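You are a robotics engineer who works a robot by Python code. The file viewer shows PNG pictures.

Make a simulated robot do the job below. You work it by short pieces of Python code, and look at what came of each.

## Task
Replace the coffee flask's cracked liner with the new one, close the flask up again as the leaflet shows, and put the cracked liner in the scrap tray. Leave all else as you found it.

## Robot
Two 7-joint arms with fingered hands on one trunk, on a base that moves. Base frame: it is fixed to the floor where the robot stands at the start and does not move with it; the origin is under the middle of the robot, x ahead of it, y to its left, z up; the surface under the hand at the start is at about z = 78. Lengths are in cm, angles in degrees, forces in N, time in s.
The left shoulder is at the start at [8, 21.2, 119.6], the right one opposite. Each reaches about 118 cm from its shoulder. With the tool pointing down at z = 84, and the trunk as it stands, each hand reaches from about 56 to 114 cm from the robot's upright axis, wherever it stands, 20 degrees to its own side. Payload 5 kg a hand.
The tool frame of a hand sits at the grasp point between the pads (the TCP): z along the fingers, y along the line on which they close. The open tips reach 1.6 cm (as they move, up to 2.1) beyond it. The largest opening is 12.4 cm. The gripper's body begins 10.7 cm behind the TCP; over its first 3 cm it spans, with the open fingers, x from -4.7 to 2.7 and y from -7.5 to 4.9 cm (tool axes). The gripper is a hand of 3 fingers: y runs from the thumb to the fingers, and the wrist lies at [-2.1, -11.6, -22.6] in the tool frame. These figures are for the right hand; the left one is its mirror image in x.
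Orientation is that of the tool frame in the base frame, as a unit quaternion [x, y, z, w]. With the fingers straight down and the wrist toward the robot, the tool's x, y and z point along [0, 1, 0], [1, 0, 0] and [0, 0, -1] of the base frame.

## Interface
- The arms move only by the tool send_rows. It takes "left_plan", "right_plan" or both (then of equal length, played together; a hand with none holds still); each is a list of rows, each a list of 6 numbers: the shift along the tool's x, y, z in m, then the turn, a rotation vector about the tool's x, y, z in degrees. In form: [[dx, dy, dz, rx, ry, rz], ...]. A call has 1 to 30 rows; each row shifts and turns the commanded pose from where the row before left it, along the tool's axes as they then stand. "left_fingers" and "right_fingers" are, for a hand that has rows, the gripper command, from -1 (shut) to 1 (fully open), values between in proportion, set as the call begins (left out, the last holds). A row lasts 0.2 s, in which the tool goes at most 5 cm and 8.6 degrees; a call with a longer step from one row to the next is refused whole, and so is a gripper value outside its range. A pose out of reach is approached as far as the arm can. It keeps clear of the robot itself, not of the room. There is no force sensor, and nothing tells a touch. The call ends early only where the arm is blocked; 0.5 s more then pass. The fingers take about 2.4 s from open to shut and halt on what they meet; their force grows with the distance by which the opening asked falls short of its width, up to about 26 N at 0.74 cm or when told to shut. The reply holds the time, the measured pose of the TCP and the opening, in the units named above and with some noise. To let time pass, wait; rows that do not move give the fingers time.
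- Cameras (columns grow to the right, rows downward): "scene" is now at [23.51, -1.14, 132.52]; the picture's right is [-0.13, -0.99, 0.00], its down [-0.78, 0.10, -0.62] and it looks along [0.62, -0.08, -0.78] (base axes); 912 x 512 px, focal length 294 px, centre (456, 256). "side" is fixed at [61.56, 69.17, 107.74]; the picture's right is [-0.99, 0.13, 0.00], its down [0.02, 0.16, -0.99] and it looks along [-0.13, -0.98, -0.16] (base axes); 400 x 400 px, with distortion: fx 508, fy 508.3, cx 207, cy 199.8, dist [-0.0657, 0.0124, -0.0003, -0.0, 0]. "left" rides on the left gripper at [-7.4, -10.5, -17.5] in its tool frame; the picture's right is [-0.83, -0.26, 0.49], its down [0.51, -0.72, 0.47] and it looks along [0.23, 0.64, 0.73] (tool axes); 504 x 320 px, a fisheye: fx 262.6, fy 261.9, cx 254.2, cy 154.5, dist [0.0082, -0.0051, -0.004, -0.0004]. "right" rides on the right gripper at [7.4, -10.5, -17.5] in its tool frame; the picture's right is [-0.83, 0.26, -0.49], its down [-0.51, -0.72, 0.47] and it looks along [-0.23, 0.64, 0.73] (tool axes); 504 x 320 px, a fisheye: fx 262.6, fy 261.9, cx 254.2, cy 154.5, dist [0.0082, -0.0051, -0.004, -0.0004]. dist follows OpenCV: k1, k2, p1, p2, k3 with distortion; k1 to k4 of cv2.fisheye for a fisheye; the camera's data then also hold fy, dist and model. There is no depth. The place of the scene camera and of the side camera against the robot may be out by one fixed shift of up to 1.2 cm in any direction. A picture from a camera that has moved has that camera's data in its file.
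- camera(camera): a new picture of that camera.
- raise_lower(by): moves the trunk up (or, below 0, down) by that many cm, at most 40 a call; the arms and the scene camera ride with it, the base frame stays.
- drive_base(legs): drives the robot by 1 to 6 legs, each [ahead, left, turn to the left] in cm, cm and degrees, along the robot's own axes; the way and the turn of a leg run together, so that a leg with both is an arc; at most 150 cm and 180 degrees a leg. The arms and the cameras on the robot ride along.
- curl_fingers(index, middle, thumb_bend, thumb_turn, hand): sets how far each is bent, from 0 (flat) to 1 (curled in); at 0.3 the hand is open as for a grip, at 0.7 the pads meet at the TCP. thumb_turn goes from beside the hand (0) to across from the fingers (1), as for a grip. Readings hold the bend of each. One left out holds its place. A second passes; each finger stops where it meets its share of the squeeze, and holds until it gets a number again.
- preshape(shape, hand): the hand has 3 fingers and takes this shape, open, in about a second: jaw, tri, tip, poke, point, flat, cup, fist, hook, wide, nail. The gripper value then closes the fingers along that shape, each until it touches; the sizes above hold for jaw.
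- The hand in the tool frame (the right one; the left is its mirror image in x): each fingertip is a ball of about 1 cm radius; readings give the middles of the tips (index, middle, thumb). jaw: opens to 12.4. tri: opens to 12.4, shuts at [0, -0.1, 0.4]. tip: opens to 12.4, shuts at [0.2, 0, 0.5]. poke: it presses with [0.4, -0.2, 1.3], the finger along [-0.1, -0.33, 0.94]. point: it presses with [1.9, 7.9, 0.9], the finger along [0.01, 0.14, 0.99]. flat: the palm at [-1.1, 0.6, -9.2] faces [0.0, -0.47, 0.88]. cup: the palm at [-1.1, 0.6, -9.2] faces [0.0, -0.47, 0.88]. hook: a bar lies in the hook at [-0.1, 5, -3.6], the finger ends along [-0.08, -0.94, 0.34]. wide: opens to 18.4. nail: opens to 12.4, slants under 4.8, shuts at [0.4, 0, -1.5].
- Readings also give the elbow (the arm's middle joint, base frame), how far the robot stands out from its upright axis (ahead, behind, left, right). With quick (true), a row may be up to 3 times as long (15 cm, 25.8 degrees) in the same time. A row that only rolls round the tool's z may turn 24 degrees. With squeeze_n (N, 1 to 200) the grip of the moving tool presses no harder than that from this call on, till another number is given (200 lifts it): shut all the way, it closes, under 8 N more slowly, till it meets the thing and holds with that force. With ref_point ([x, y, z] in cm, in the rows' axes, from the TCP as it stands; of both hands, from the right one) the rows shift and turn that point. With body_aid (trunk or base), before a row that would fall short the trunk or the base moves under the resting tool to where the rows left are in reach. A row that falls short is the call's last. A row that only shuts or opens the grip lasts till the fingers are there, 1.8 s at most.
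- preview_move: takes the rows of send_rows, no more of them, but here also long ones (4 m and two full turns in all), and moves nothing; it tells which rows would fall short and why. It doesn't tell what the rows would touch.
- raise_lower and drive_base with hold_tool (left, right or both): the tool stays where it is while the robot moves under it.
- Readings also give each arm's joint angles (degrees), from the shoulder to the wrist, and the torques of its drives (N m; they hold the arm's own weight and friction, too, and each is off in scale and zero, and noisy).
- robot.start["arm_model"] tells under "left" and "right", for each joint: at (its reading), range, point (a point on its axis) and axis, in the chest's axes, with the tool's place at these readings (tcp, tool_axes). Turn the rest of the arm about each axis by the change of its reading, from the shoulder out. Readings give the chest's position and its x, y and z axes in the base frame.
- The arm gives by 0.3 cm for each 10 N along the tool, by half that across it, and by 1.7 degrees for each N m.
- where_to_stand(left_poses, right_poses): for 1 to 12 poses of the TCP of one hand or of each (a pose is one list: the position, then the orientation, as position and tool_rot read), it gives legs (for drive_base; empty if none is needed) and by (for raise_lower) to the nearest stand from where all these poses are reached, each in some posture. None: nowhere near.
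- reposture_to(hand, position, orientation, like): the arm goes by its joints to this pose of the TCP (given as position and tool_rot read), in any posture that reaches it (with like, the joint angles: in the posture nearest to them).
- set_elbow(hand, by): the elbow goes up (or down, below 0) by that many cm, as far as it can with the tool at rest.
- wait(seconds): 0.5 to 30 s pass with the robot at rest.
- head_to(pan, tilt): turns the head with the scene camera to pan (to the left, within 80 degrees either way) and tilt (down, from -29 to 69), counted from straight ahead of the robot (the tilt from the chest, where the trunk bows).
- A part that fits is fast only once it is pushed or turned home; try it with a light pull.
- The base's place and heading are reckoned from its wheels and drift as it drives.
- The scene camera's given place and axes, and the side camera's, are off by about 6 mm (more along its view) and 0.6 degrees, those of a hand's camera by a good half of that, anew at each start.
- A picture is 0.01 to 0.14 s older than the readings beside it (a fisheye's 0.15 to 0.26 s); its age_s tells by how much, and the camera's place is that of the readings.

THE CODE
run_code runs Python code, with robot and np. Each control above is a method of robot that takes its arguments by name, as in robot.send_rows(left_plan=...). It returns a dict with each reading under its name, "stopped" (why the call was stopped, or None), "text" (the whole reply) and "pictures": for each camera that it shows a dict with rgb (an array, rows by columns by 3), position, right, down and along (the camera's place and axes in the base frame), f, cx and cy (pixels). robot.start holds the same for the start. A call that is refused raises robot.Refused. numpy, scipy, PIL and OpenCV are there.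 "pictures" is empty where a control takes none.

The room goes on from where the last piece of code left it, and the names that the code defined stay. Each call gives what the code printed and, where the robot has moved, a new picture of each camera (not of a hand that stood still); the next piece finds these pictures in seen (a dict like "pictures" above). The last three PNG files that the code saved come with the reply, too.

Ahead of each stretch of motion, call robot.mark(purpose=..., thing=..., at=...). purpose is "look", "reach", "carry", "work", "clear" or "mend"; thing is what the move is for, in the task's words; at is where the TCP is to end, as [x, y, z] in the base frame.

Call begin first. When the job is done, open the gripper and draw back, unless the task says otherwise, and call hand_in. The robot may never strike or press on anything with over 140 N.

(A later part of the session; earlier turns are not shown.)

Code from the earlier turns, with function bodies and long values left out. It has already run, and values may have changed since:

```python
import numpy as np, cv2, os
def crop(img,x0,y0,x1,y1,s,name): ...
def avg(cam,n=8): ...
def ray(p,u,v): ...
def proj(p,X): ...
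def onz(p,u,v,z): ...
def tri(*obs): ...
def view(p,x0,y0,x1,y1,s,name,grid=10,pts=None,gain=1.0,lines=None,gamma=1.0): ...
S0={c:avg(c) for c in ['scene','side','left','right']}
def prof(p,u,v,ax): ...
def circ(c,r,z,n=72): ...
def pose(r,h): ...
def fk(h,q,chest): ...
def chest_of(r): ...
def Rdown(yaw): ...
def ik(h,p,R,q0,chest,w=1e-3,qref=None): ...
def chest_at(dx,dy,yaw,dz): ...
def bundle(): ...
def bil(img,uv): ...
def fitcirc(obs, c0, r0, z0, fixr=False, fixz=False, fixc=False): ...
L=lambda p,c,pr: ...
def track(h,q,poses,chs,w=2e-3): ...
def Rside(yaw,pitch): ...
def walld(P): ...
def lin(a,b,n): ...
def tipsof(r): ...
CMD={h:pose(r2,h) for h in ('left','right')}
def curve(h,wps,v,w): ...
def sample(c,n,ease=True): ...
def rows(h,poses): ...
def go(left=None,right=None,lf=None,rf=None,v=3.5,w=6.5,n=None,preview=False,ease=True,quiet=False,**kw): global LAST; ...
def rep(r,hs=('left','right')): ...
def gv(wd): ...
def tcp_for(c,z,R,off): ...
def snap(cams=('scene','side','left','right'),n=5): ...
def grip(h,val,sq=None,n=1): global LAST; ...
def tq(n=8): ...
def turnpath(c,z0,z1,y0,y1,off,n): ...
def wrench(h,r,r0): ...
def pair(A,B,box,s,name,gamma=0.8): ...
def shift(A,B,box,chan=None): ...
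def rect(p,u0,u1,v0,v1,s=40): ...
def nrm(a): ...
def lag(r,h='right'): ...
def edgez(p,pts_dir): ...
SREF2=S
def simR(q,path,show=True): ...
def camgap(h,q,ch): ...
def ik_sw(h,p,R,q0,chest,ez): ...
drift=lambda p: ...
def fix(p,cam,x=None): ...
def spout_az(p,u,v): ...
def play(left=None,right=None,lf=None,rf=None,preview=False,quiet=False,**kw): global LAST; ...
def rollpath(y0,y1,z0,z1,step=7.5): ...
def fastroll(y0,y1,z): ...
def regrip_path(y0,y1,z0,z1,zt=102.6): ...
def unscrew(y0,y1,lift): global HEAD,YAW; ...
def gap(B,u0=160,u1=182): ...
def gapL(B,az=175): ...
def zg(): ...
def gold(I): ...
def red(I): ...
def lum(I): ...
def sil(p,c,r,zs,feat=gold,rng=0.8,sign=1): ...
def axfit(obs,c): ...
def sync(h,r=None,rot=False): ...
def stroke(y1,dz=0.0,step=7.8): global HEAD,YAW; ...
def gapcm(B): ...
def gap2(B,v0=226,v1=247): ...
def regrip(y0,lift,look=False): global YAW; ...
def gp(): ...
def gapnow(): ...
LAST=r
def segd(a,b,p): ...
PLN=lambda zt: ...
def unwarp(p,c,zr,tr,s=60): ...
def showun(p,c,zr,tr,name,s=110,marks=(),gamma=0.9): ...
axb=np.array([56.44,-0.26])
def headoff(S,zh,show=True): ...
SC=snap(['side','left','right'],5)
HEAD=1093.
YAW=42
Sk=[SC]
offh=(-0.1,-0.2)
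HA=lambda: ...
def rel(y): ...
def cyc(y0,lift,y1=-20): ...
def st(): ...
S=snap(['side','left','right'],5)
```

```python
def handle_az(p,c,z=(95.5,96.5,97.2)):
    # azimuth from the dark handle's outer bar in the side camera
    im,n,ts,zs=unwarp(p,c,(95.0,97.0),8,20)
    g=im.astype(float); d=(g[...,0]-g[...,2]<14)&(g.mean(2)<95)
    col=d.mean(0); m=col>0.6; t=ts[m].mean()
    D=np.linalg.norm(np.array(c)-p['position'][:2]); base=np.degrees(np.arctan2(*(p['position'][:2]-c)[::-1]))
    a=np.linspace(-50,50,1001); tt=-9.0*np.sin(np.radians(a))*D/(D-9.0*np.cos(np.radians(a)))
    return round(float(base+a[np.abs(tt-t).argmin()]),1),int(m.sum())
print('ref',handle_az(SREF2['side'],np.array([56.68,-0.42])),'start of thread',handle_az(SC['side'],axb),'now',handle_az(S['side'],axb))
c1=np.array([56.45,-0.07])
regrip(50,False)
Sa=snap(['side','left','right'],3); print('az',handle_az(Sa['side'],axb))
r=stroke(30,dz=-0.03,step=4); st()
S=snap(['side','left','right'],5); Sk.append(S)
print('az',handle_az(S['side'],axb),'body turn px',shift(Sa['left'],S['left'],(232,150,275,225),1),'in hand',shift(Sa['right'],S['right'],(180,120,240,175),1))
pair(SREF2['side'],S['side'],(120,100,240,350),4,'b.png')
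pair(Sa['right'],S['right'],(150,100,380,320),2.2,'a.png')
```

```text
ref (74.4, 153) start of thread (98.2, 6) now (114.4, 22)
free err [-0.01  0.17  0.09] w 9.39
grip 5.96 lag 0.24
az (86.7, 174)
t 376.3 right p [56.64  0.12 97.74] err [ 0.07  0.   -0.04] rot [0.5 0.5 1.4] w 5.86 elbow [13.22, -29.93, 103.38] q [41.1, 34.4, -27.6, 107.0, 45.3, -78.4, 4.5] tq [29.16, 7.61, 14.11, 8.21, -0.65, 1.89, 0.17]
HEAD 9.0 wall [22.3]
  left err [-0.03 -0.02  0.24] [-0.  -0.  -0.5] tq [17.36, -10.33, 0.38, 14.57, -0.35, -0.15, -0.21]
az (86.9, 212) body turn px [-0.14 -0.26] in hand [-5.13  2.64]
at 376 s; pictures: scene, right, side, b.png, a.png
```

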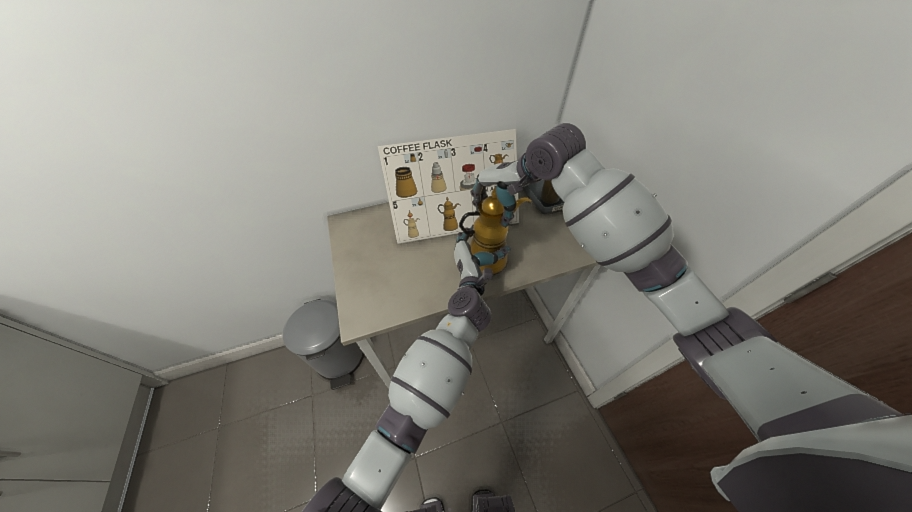

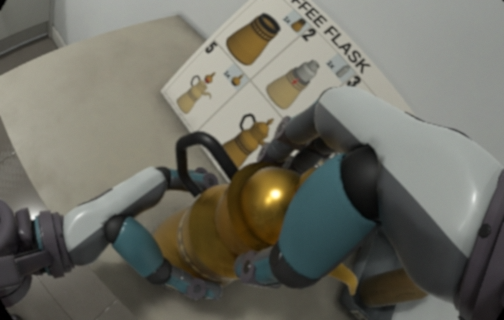

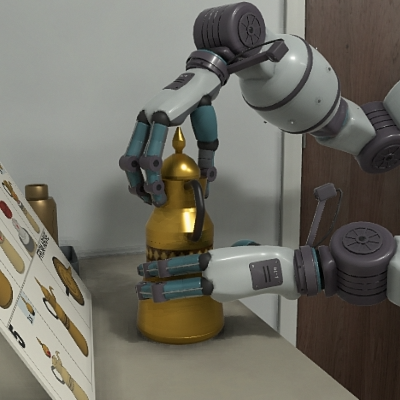

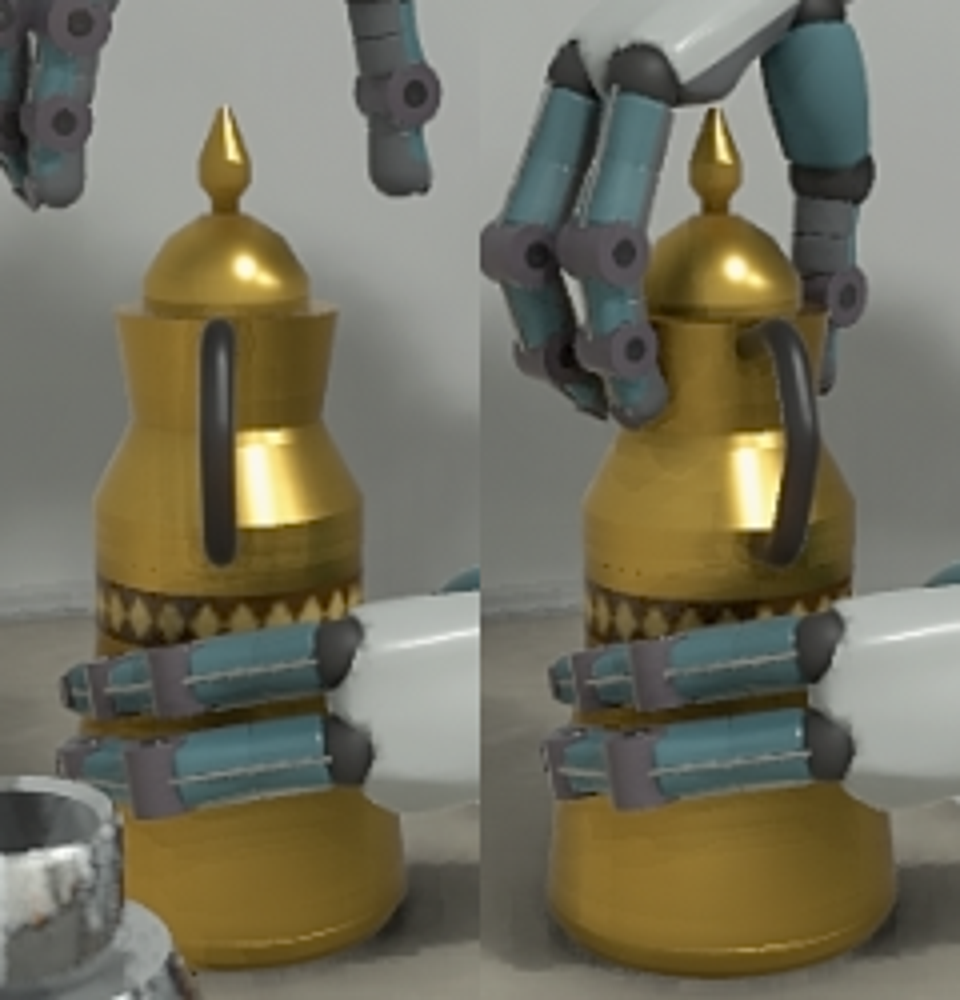

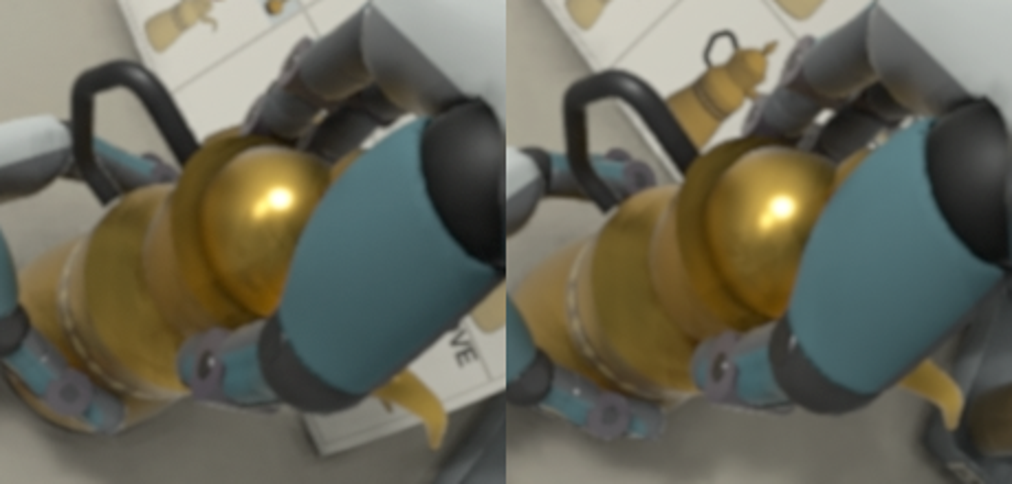

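```python
def haz(p):
    im=p['rgb'].astype(float); g=(im[...,0]-im[...,2])/(im[...,0]+im[...,2]+10)
    row=g[201:207].mean(0); lo,hi=160,206
    u=np.arange(lo,hi); dark=np.clip(1-im[201:207,lo:hi].mean((0,2))/75,0,1)*(row[lo:hi]<0.12)
    m=(row[lo:hi]<0.12)&(im[201:207,lo:hi].mean((0,2))<100)
    return m.astype(int).tolist()
def hb(p,c):
    # lower root of the handle and outer bar, printed as u centroids
    im=p['rgb'].astype(float); g=(im[...,0]-im[...,2])/(im[...,0]+im[...,2]+10)
    out=[]
    for v0,v1 in ((222,226),(230,234)):
        row=g[v0:v1].mean(0); u=np.arange(160,208); w=np.clip((0.35-row[u])/0.25,0,1); out.append(round(float((u*w).sum()/w.sum()),2))
    sk=g[243:248].mean(0); u=np.arange(135,225); w=np.clip(sk[u]/0.25,0,1); out.append(round(float((u*w).sum()/w.sum()),2))
    return out
print('ref',hb(SREF2['side'],0),'S0',hb(S0['side'],0),'before',hb(S['side'],0))
Sb=S
r=stroke(22,dz=-0.03,step=3); st()
S=snap(['side','left','right'],5); Sk.append(S)
print('now',hb(S['side'],0),'body turn px',shift(Sa['left'],S['left'],(232,150,275,225),1),'in hand',shift(Sa['right'],S['right'],(180,120,240,175),1))
pair(Sb['side'],S['side'],(120,100,240,350),4,'b.png')
pair(Sb['right'],S['right'],(150,100,380,320),2.2,'a.png')
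```

```text
ref [180.5, 174.05, 177.32] S0 [173.87, 174.16, 177.7] before [192.71, 197.2, 179.16]
t 377.4 right p [56.64  0.12 97.73] err [ 0.04  0.02 -0.04] rot [0.6 0.4 1.8] w 5.83 elbow [12.99, -29.14, 102.71] q [40.2, 33.4, -27.4, 108.6, 39.3, -80.2, 12.3] tq [27.48, 6.83, 12.02, 6.91, -0.54, 1.88, 0.41]
HEAD 1.0 wall [23.1]
  left err [-0.04 -0.01  0.24] [-0.1 -0.2 -0.7] tq [16.46, -9.99, 0.25, 13.81, -0.31, -0.38, -0.24]
now [189.4, 189.4, 179.22] body turn px [-0.36 -0.65] in hand [-4.41  3.25]
at 377 s; pictures: scene, right, side, b.png, a.png
```

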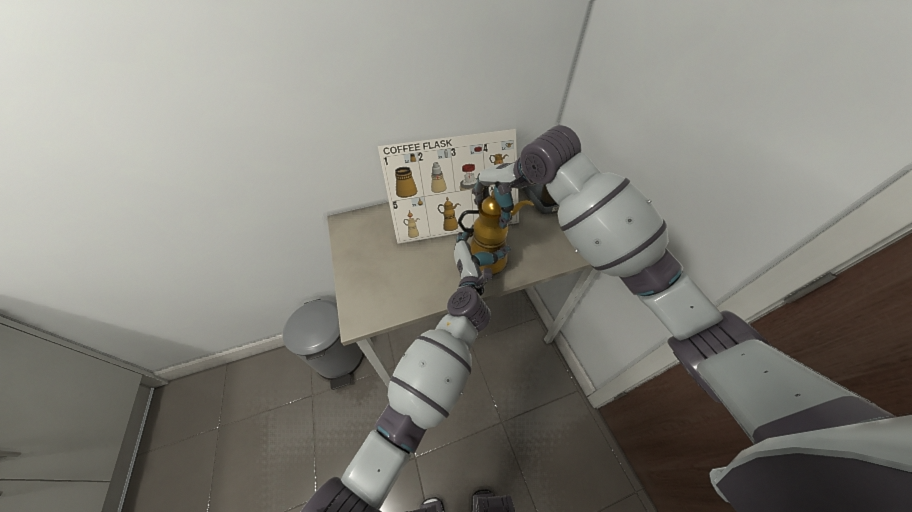

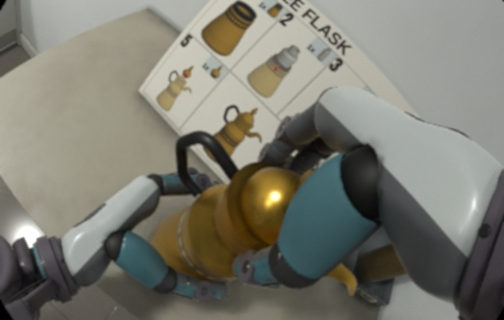

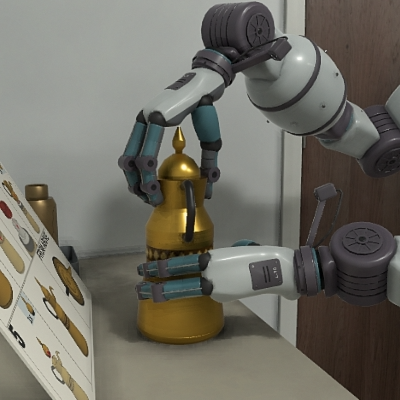

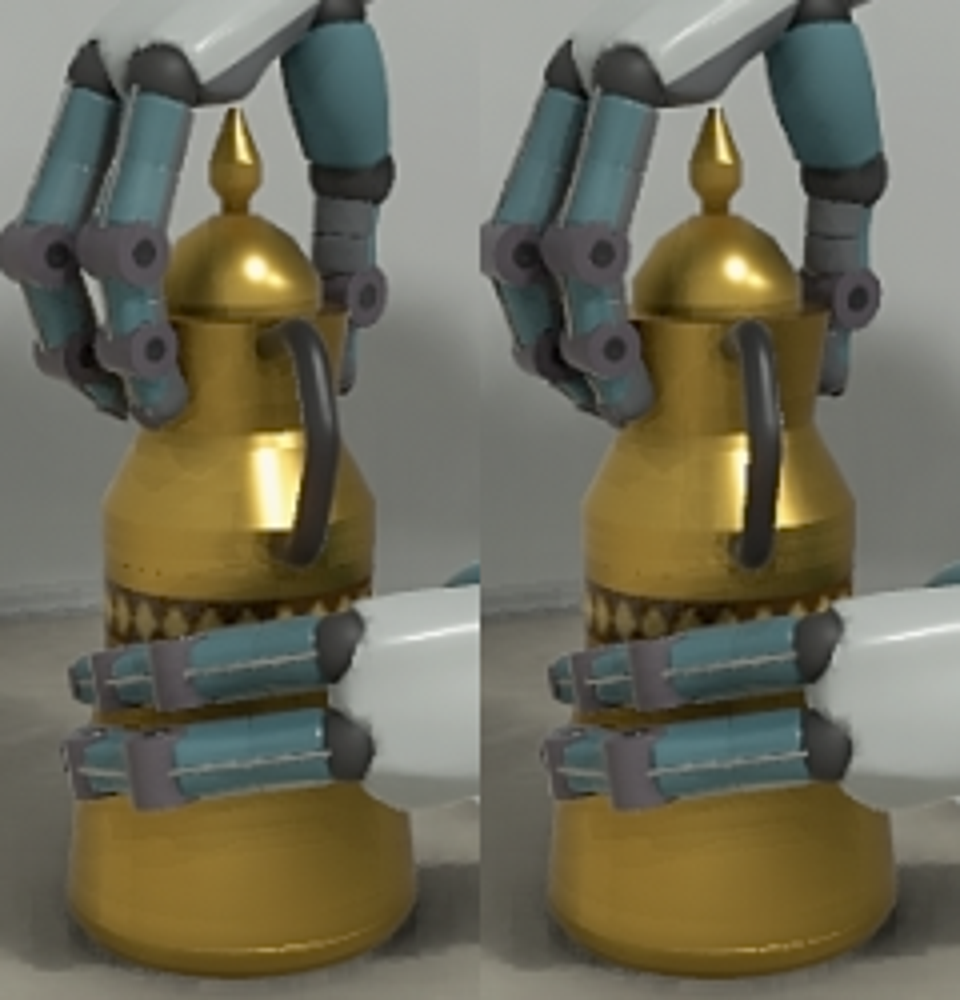

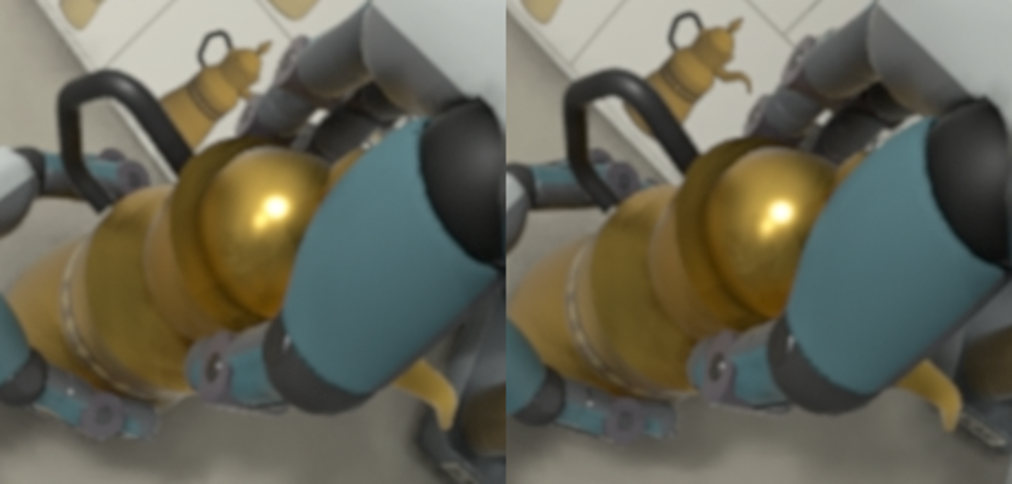

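```python
def step(d):
    global S
    Sb=S
    r=stroke(YAW-d,dz=-0.03,step=2.6); st()
    S=snap(['side','left','right'],5); Sk.append(S)
    a,b=hb(Sb['side'],0),hb(S['side'],0)
    turned=((a[1]-a[2])-(b[1]-b[2]))/1.05
    print('now',b,'head turned ~',round(turned,1),'of',d,'body turn px',shift(Sa['left'],S['left'],(232,150,275,225),1))
    return turned,np.degrees((pose(r,'right')[1]*CMD['right'][1].inv()).as_rotvec())[2]
t,tw=step(5)
if t>3.5 and tw<2.3: t,tw=step(5)
pair(SREF2['side'],S['side'],(120,100,240,350),4,'b.png')
pair(Sa['right'],S['right'],(150,100,380,320),2.2,'a.png')
```

```text
t 378.4 right p [56.54  0.17 97.73] err [-0.07  0.09 -0.04] rot [0.5 0.2 1.8] w 5.69 elbow [12.91, -28.44, 102.2] q [39.5, 32.6, -27.3, 109.8, 35.1, -81.6, 17.4] tq [27.68, 6.46, 12.05, 8.32, -0.73, 1.29, 0.53]
HEAD -4.0 wall [23.8]
  left err [-0.05 -0.07  0.24] [-0. -0. -1.] tq [16.1, -9.28, 1.27, 13.39, -0.35, -0.87, -0.22]
now [189.13, 188.55, 179.4] head turned ~ 1.0 of 5 body turn px [-0.93 -1.26]
at 378 s; pictures: scene, right, side, b.png, a.png
```

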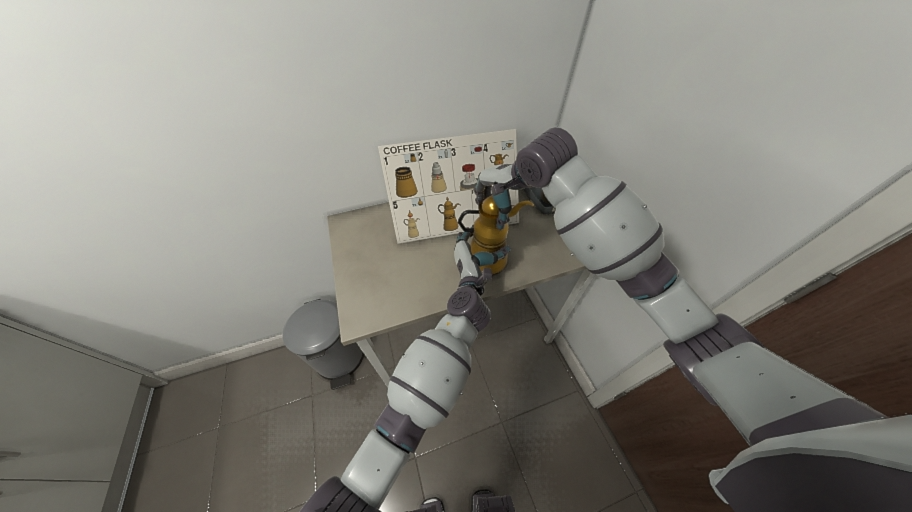

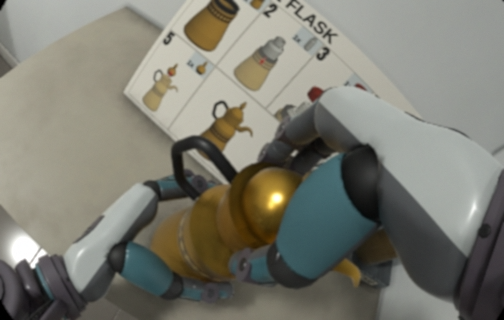

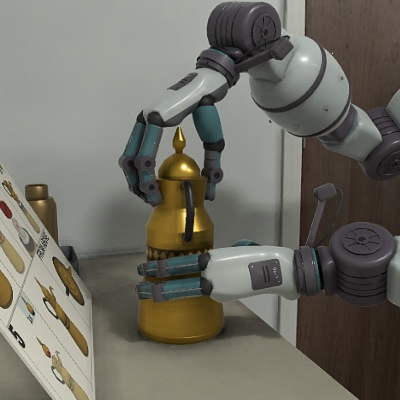

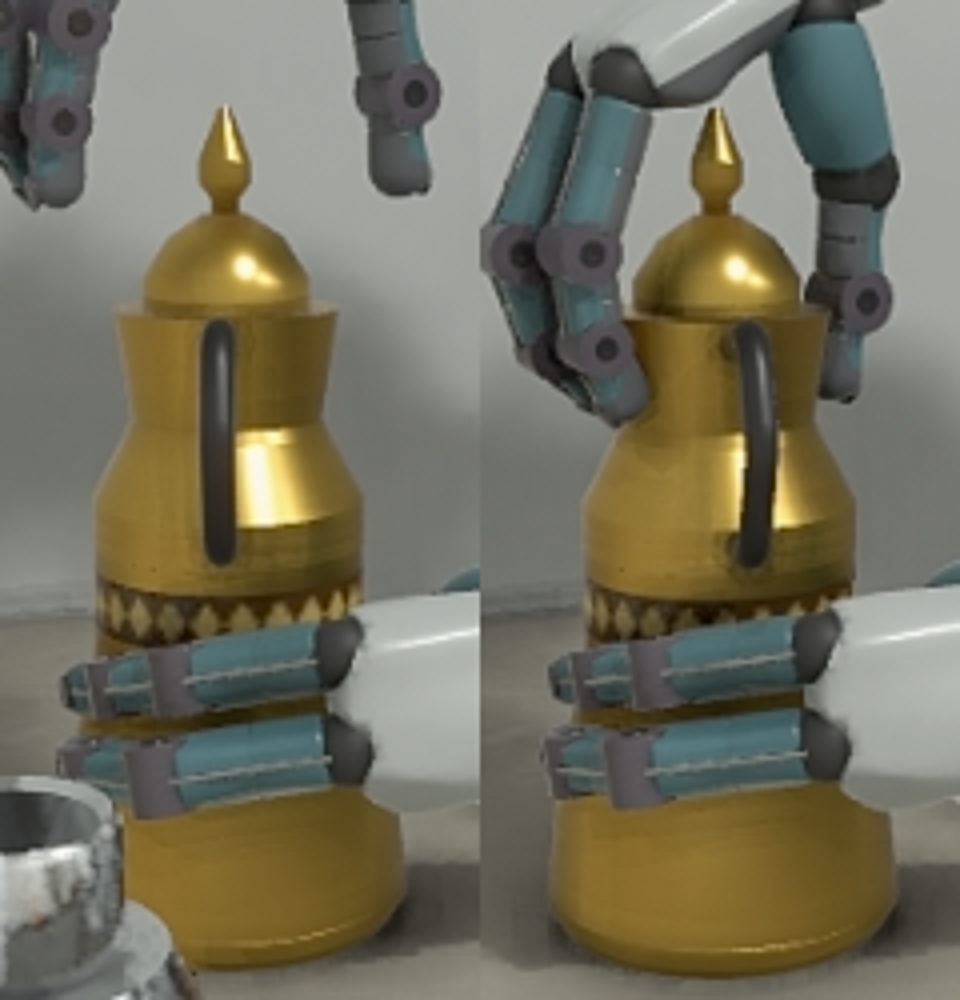

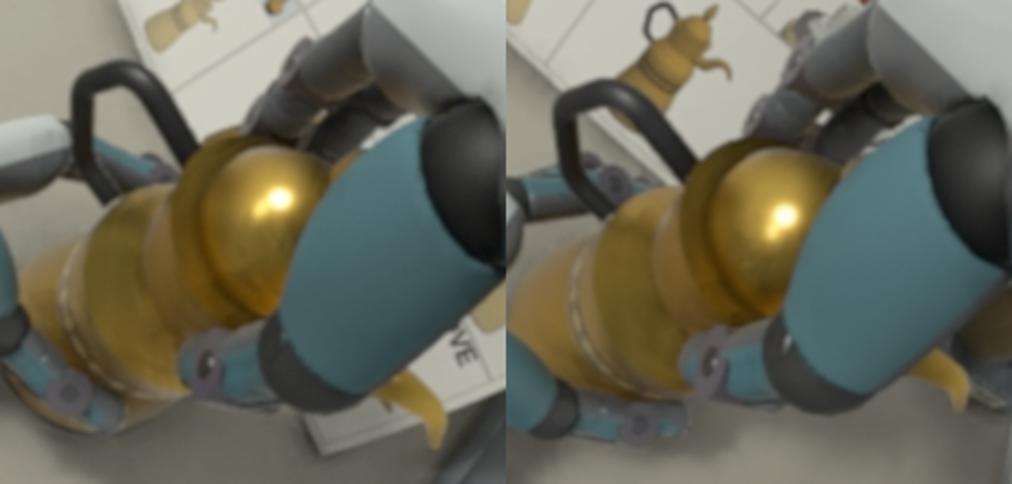

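```python
A,B,C=Sk[-3],Sk[-2],Sk[-1]
def feats(S):
    im,n,ts,zs=unwarp(S['side'],axb,(86,101),8,30); return {'rgb':im}
# side camera: handle (r~9) and diamond band (r=4.72)
for a,b in ((A,B),(B,C)):
    h=shift(a['side'],b['side'],(180,198,208,206),1) if a is B else [np.nan]
    print('handle px',h,'diamonds px',shift(a['side'],b['side'],(160,249,196,255),1),'body edge',shift(a['side'],b['side'],(140,226,152,245),1),shift(a['side'],b['side'],(207,226,220,245),1))
pl=CMD['left'][0]; RLc=CMD['left'][1]; dh=RLc.apply([0,0,1]); dh[2]=0; dh/=np.linalg.norm(dh)
WL=[(pl-9*dh+[0,0,0.3],RLc),(pl-15*dh+[0,1,4],RLc)]
pr=CMD['right'][0]
WR=[(pr+[0,0,7],Rdown(YAW)),(pr+[-0.3,0,12],Rdown(YAW)),(np.array([47,-9,113.]),Rdown(15))]
PS=go(left=WL,right=WR,preview=True,v=3.0)
q=simR(np.array(LAST['right_joint angles']),PS['right'][::2])
for p,R in PS['right']: print(p.round(1),end=' ')
pair(B['left'],C['left'],(200,20,420,260),2.4,'a.png')
```

```text
handle px [nan] diamonds px [-0.04  0.01] body edge [ 0.02 -0.07] [0.02 0.  ]
handle px [-0.07  0.03] diamonds px [-0.16 -0.04] body edge [0.02 0.44] [0.01 0.02]
11 every row is in reach
left fingertips at the last pose, as now bent (base frame): [[51.7, 14.7, 91.2], [51.9, 15.6, 88.9], [43.4, 8.1, 90.4]]
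right fingertips at the last pose, as now bent (base frame): [[50.4, -7.2, 112.5], [51.0, -9.7, 112.4], [42.8, -10.2, 112.6]]
17 [ 41.  32. -27. 110.  34. -84.  19.] 0.0 [ 13.3 -28.3 102.5] [23.8 39.6]
17 [ 44.  32. -26. 112.  36. -88.  20.] 0.0 [ 15.4 -28.4 104.1] [23.4 39.6]
17 [ 49.  32. -25. 114.  39. -94.  21.] 0.0 [ 18.  -28.3 106.2] [23.  39.7]
17 [ 49.  34. -24. 117.  41. -97.  22.] 0.0 [ 17.7 -29.5 106.9] [21.8 38.7]
16 [ 45.  39. -18. 123.  45. -98.  23.] 0.0 [ 14.  -33.3 107.1] [18.9 35.5]
15 [ 40.  43. -13. 127.  48. -98.  23.] 0.0 [ 10.4 -36.1 107.2] [16.9 33.1]
[56.6  0.1 98.7] [5.660e+01 1.000e-01 1.008e+02] [5.660e+01 1.000e-01 1.036e+02] [5.660e+01 1.000e-01 1.065e+02] [5.640e+01 1.000e-01 1.094e+02] [ 55.9  -0.2 110.6] [ 54.6  -1.3 111.6] [ 52.7  -3.2 112.3] [ 50.3  -5.7 112.8] [ 48.1  -7.9 113. ] [ 47.  -9. 113.]
at 378 s; pictures: scene, side, a.png
```

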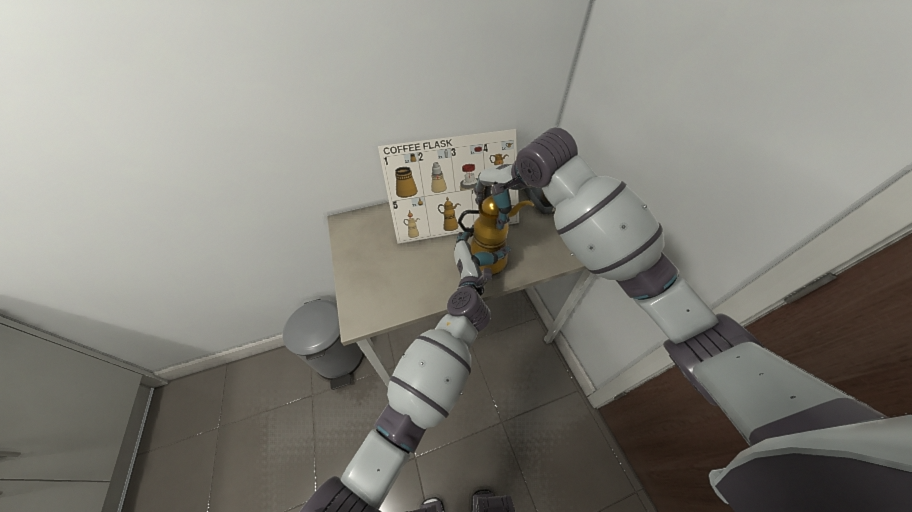

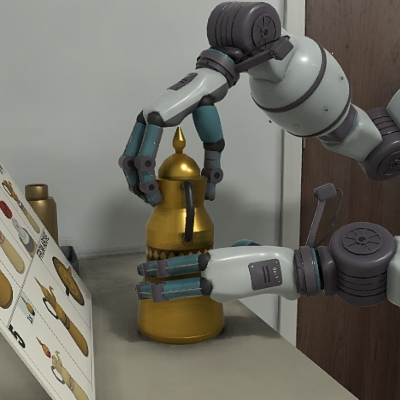

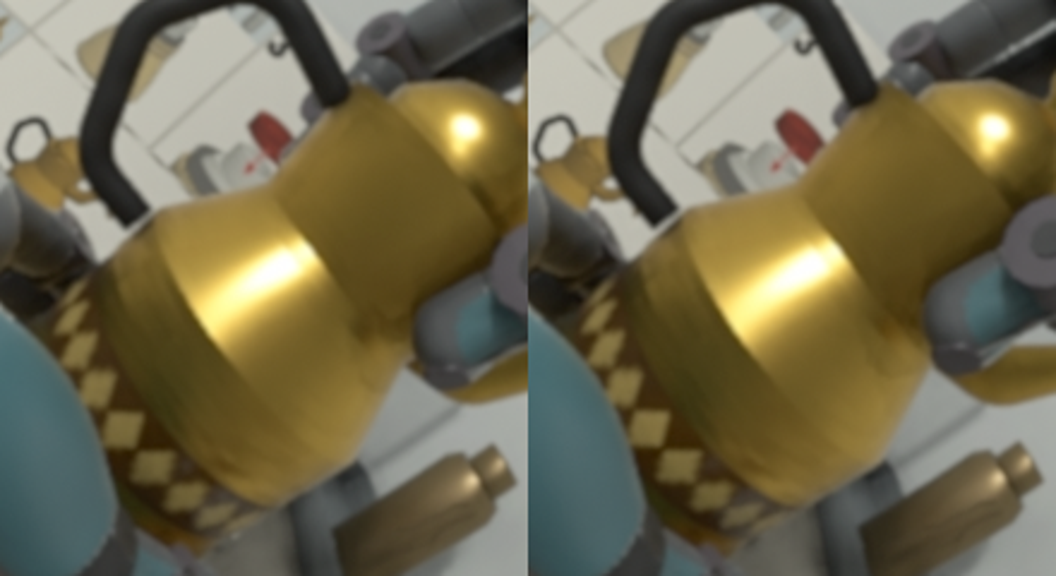

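```python
robot.mark(purpose='clear',thing='coffee flask',at=[47,-9,113])
YAW+=1.5
pr=tcp_for(c1,97.8,Rdown(YAW),offh)
r=play(left=[(pl+[0,0,0.1],RLc)]*3,right=[(pr,Rdown(YAW))]*3,lf=1,rf=gv(9.8))
if r['right_width']<9.0 or r['left_width']<11.6: r=play(left=[CMD['left']],right=[CMD['right']])
print(r['left_fingertips'],r['right_fingertips'])
S=snap(n=3); Sk.append(S)
print(hb(S['side'],0))
pair(Sk[-2]['side'],S['side'],(110,100,250,350),3.6,'b.png')
```

```text
t 380.1 left p [57.01 -0.72 86.66] err [ 0.11 -0.03  0.26] rot [ 0.1 -0.   0.1] w 11.81 elbow [-2.08, 35.11, 89.33] q [16.5, -0.8, -36.5, 88.8, -56.7, -27.8, 143.7] tq [21.71, -13.54, 1.25, 18.81, -0.83, 0.68, 0.08]
t 380.1 right p [5.650e+01 7.000e-02 9.777e+01] err [-0.11 -0.02 -0.03] rot [0.  0.3 0.2] w 9.76 elbow [12.96, -28.34, 102.52] q [39.7, 32.7, -27.5, 109.9, 34.8, -82.0, 17.4] tq [26.38, 7.07, 11.51, 6.91, 0.03, 1.38, -0.08]
[[-0.89, 7.19, 0.43], [1.48, 7.04, 0.44], [0.01, -7.23, 0.17]] [[0.81, 5.86, 0.51], [-1.59, 5.94, 0.55], [0.05, -6.01, 0.41]]
[189.0, 188.91, 179.47]
at 380 s; pictures: scene, right, left, side, b.png
```

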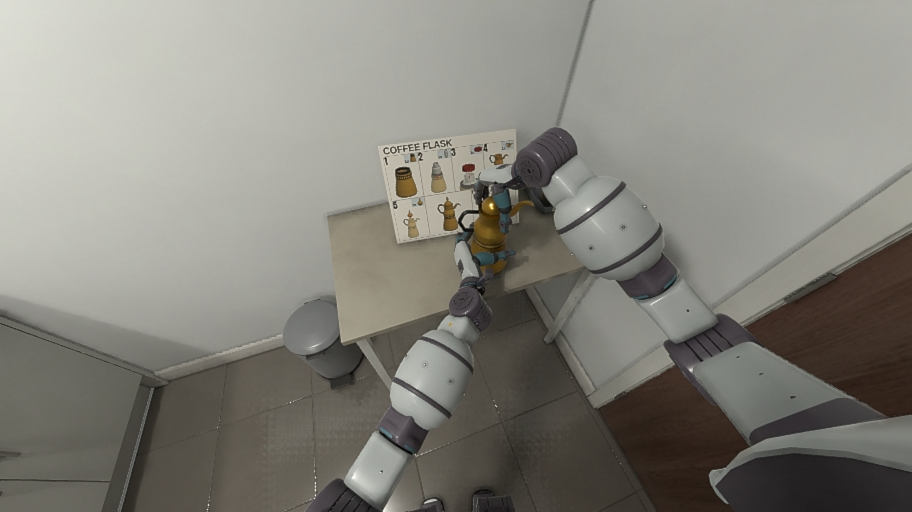

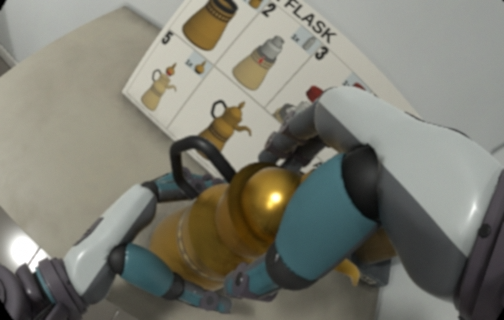

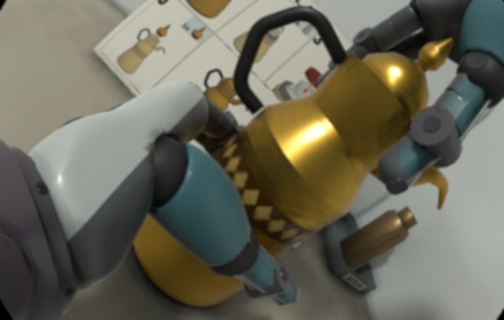

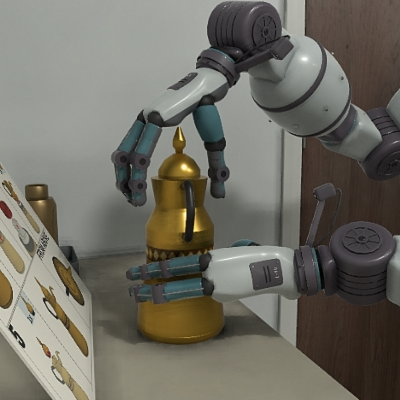

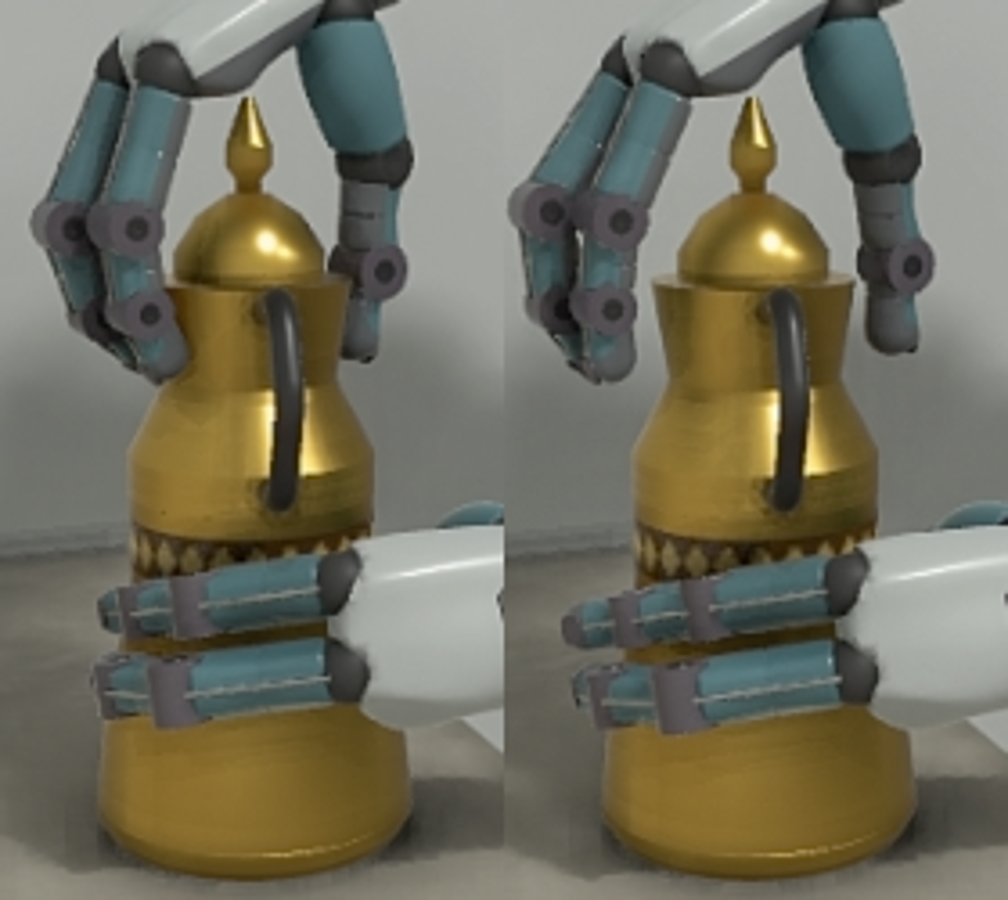

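```python
pl=CMD['left'][0]; pr=CMD['right'][0]
WL=[(pl-9*dh,RLc),(pl-15*dh+[0,1,3.5],RLc)]
WR=[(pr+[0,0,7],Rdown(YAW)),(pr+[-0.3,0,12],Rdown(YAW)),(np.array([47,-9,113.]),Rdown(15))]
r=go(left=WL,right=WR,v=3.0); print('wall',walld(r['right_elbow']))
SF=snap(n=5)
pair(S0['side'],SF['side'],(0,100,260,400),2.2,'a.png')
view(SF['scene'],310,110,650,360,3,'b.png',grid=0)
view(SF['left'],0,0,504,320,2,'c.png',grid=0)
```

```text
t 383.3 left p [47.24 11.93 90.05] err [-0.07  0.09  0.15] rot [ 0.1 -0.   0.1] w 11.81 elbow [-10.91, 49.11, 89.74] q [5.7, 15.6, -35.7, 111.0, -46.6, -31.6, 139.7] tq [13.49, -2.37, 3.77, 18.27, -0.89, 0.8, 0.08]
t 383.3 right p [ 46.97  -9.07 113.09] err [-0.03 -0.07  0.09] rot [0.2 0.3 0.5] w 9.71 elbow [10.06, -36.61, 107.61] q [39.5, 43.5, -12.7, 126.7, 49.2, -97.5, 22.7] tq [21.23, 9.9, 12.91, 3.42, -0.03, 1.33, -0.1]
wall [16.40621]
at 383 s; pictures: scene, right, left, side, a.png, b.png, c.png
```

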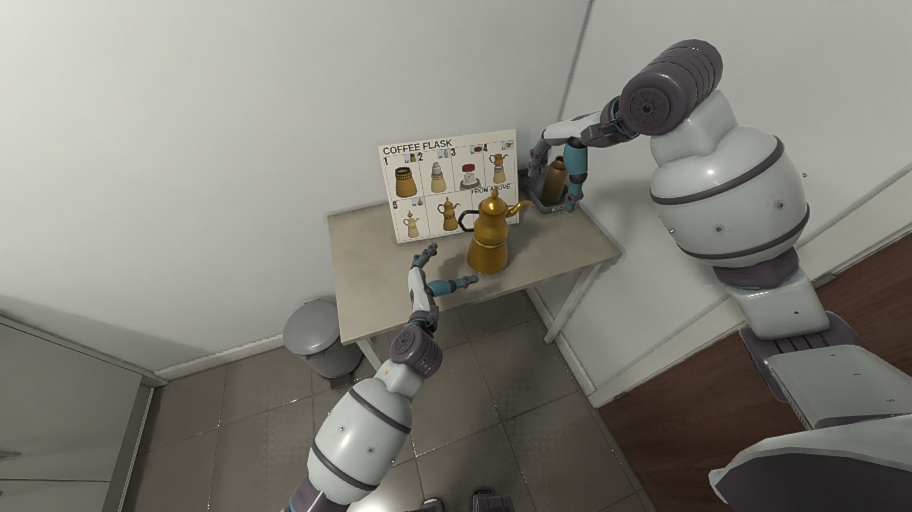

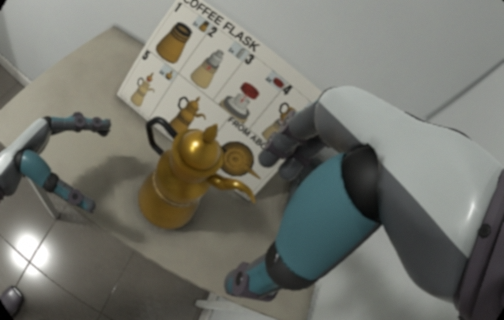

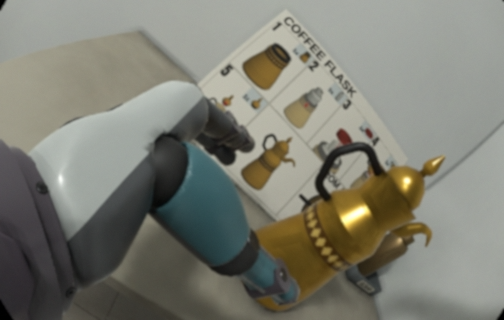

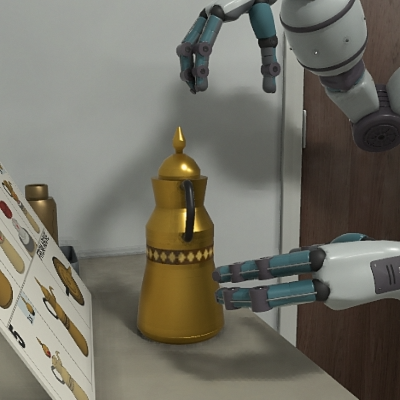

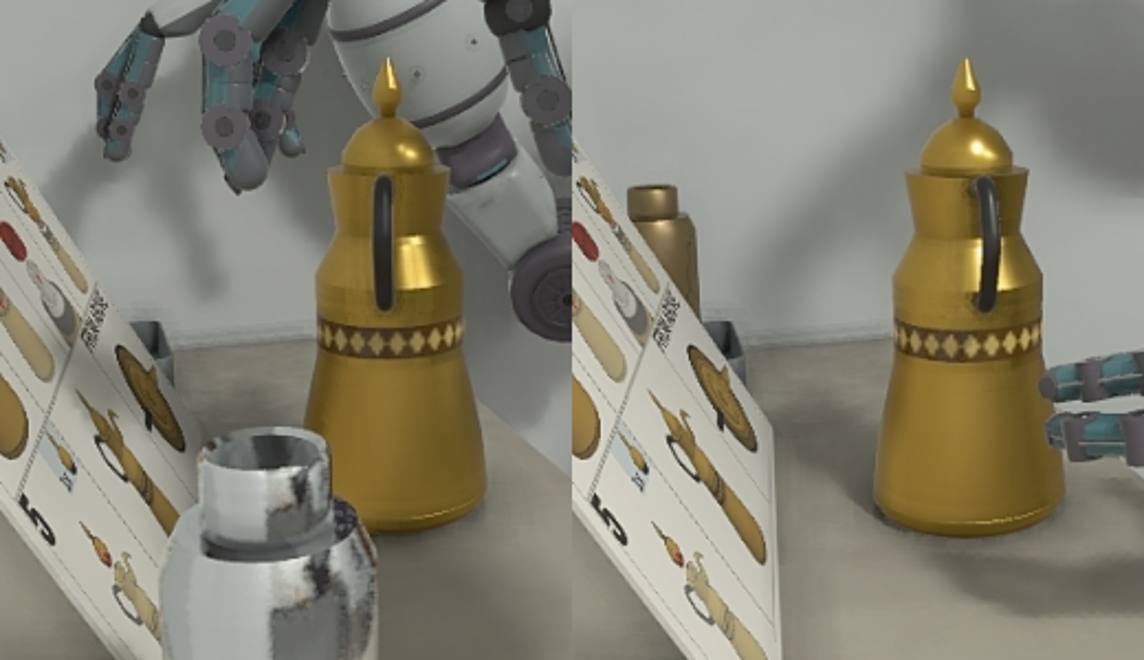

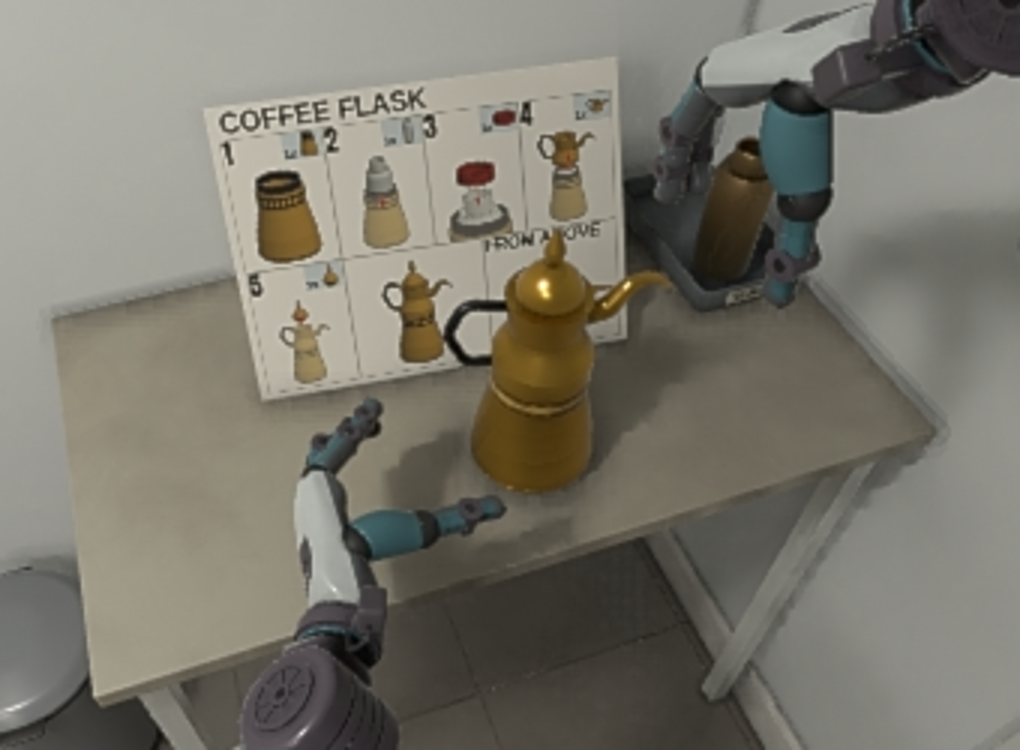

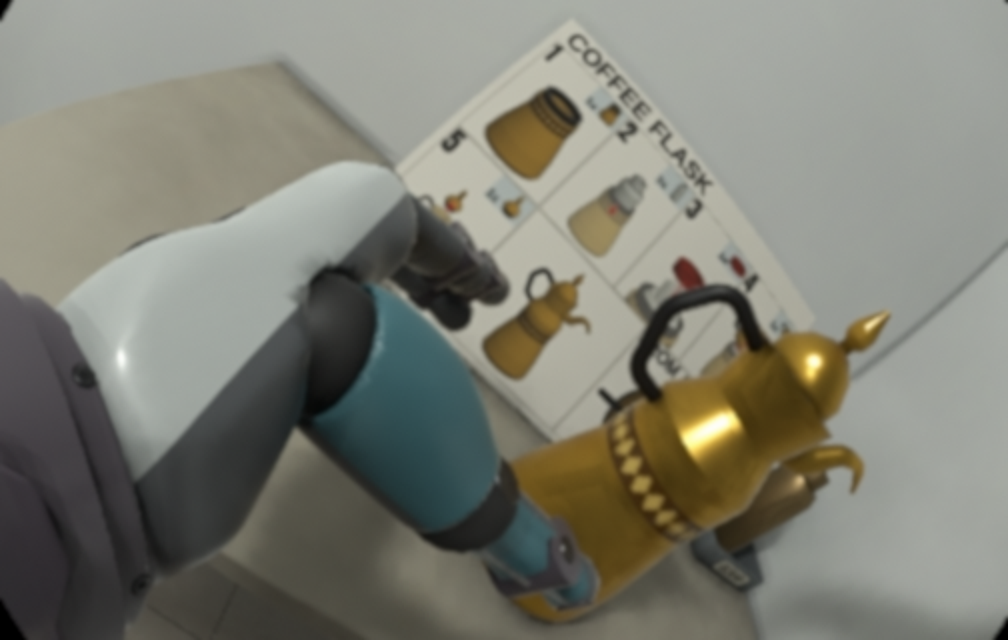

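```python
pair(S0['side'],SF['side'],(135,118,225,270),6,'a.png')
for nm,box in (('knob',(168,130,188,156)),('dome',(160,152,196,176)),('band',(150,243,205,266)),('foot',(172,330,222,350))):
    a=S0['side']['rgb'].astype(float); b=SF['side']['rgb'].astype(float)
    f=lambda I:((I[...,0]-I[...,2])/(I[...,0]+I[...,2]+10)).astype(np.float32) if nm!='band' else I.mean(2).astype(np.float32)
    x0,y0,x1,y1=box; up=lambda I:cv2.resize(I,None,fx=8,fy=8,interpolation=cv2.INTER_CUBIC)
    m=cv2.matchTemplate(up(f(b)[y0-4:y1+4,x0-5:x1+5]),up(f(a)[y0:y1,x0:x1]),cv2.TM_CCOEFF_NORMED); _,v,_,loc=cv2.minMaxLoc(m)
    print(nm,'du,dv px',loc[0]/8-5,loc[1]/8-4,round(v,2))
```

```text
knob du,dv px 2.875 0.25 0.99
dome du,dv px 2.625 -0.125 0.95
band du,dv px 1.25 1.25 0.93
foot du,dv px 3.25 1.75 0.99
at 383 s; pictures: a.png
```

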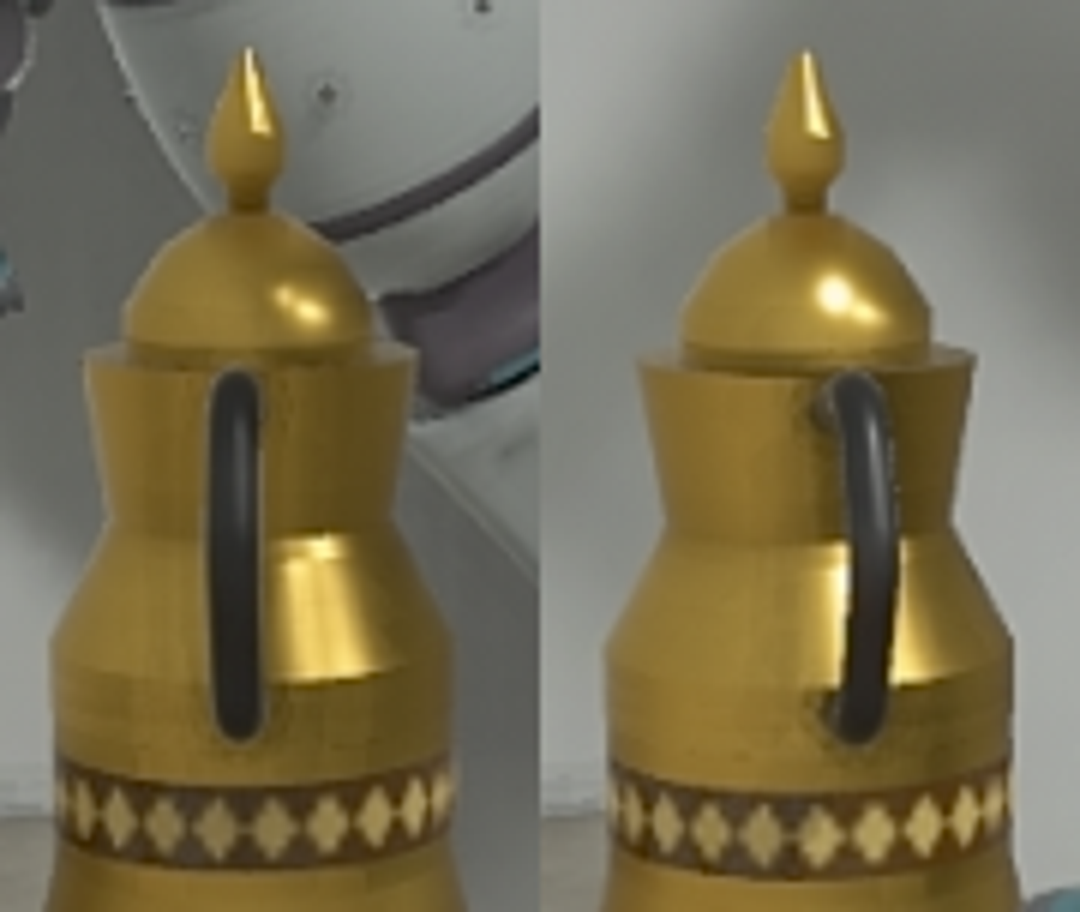

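Request:
hand_in()

```text
Handed in.
```

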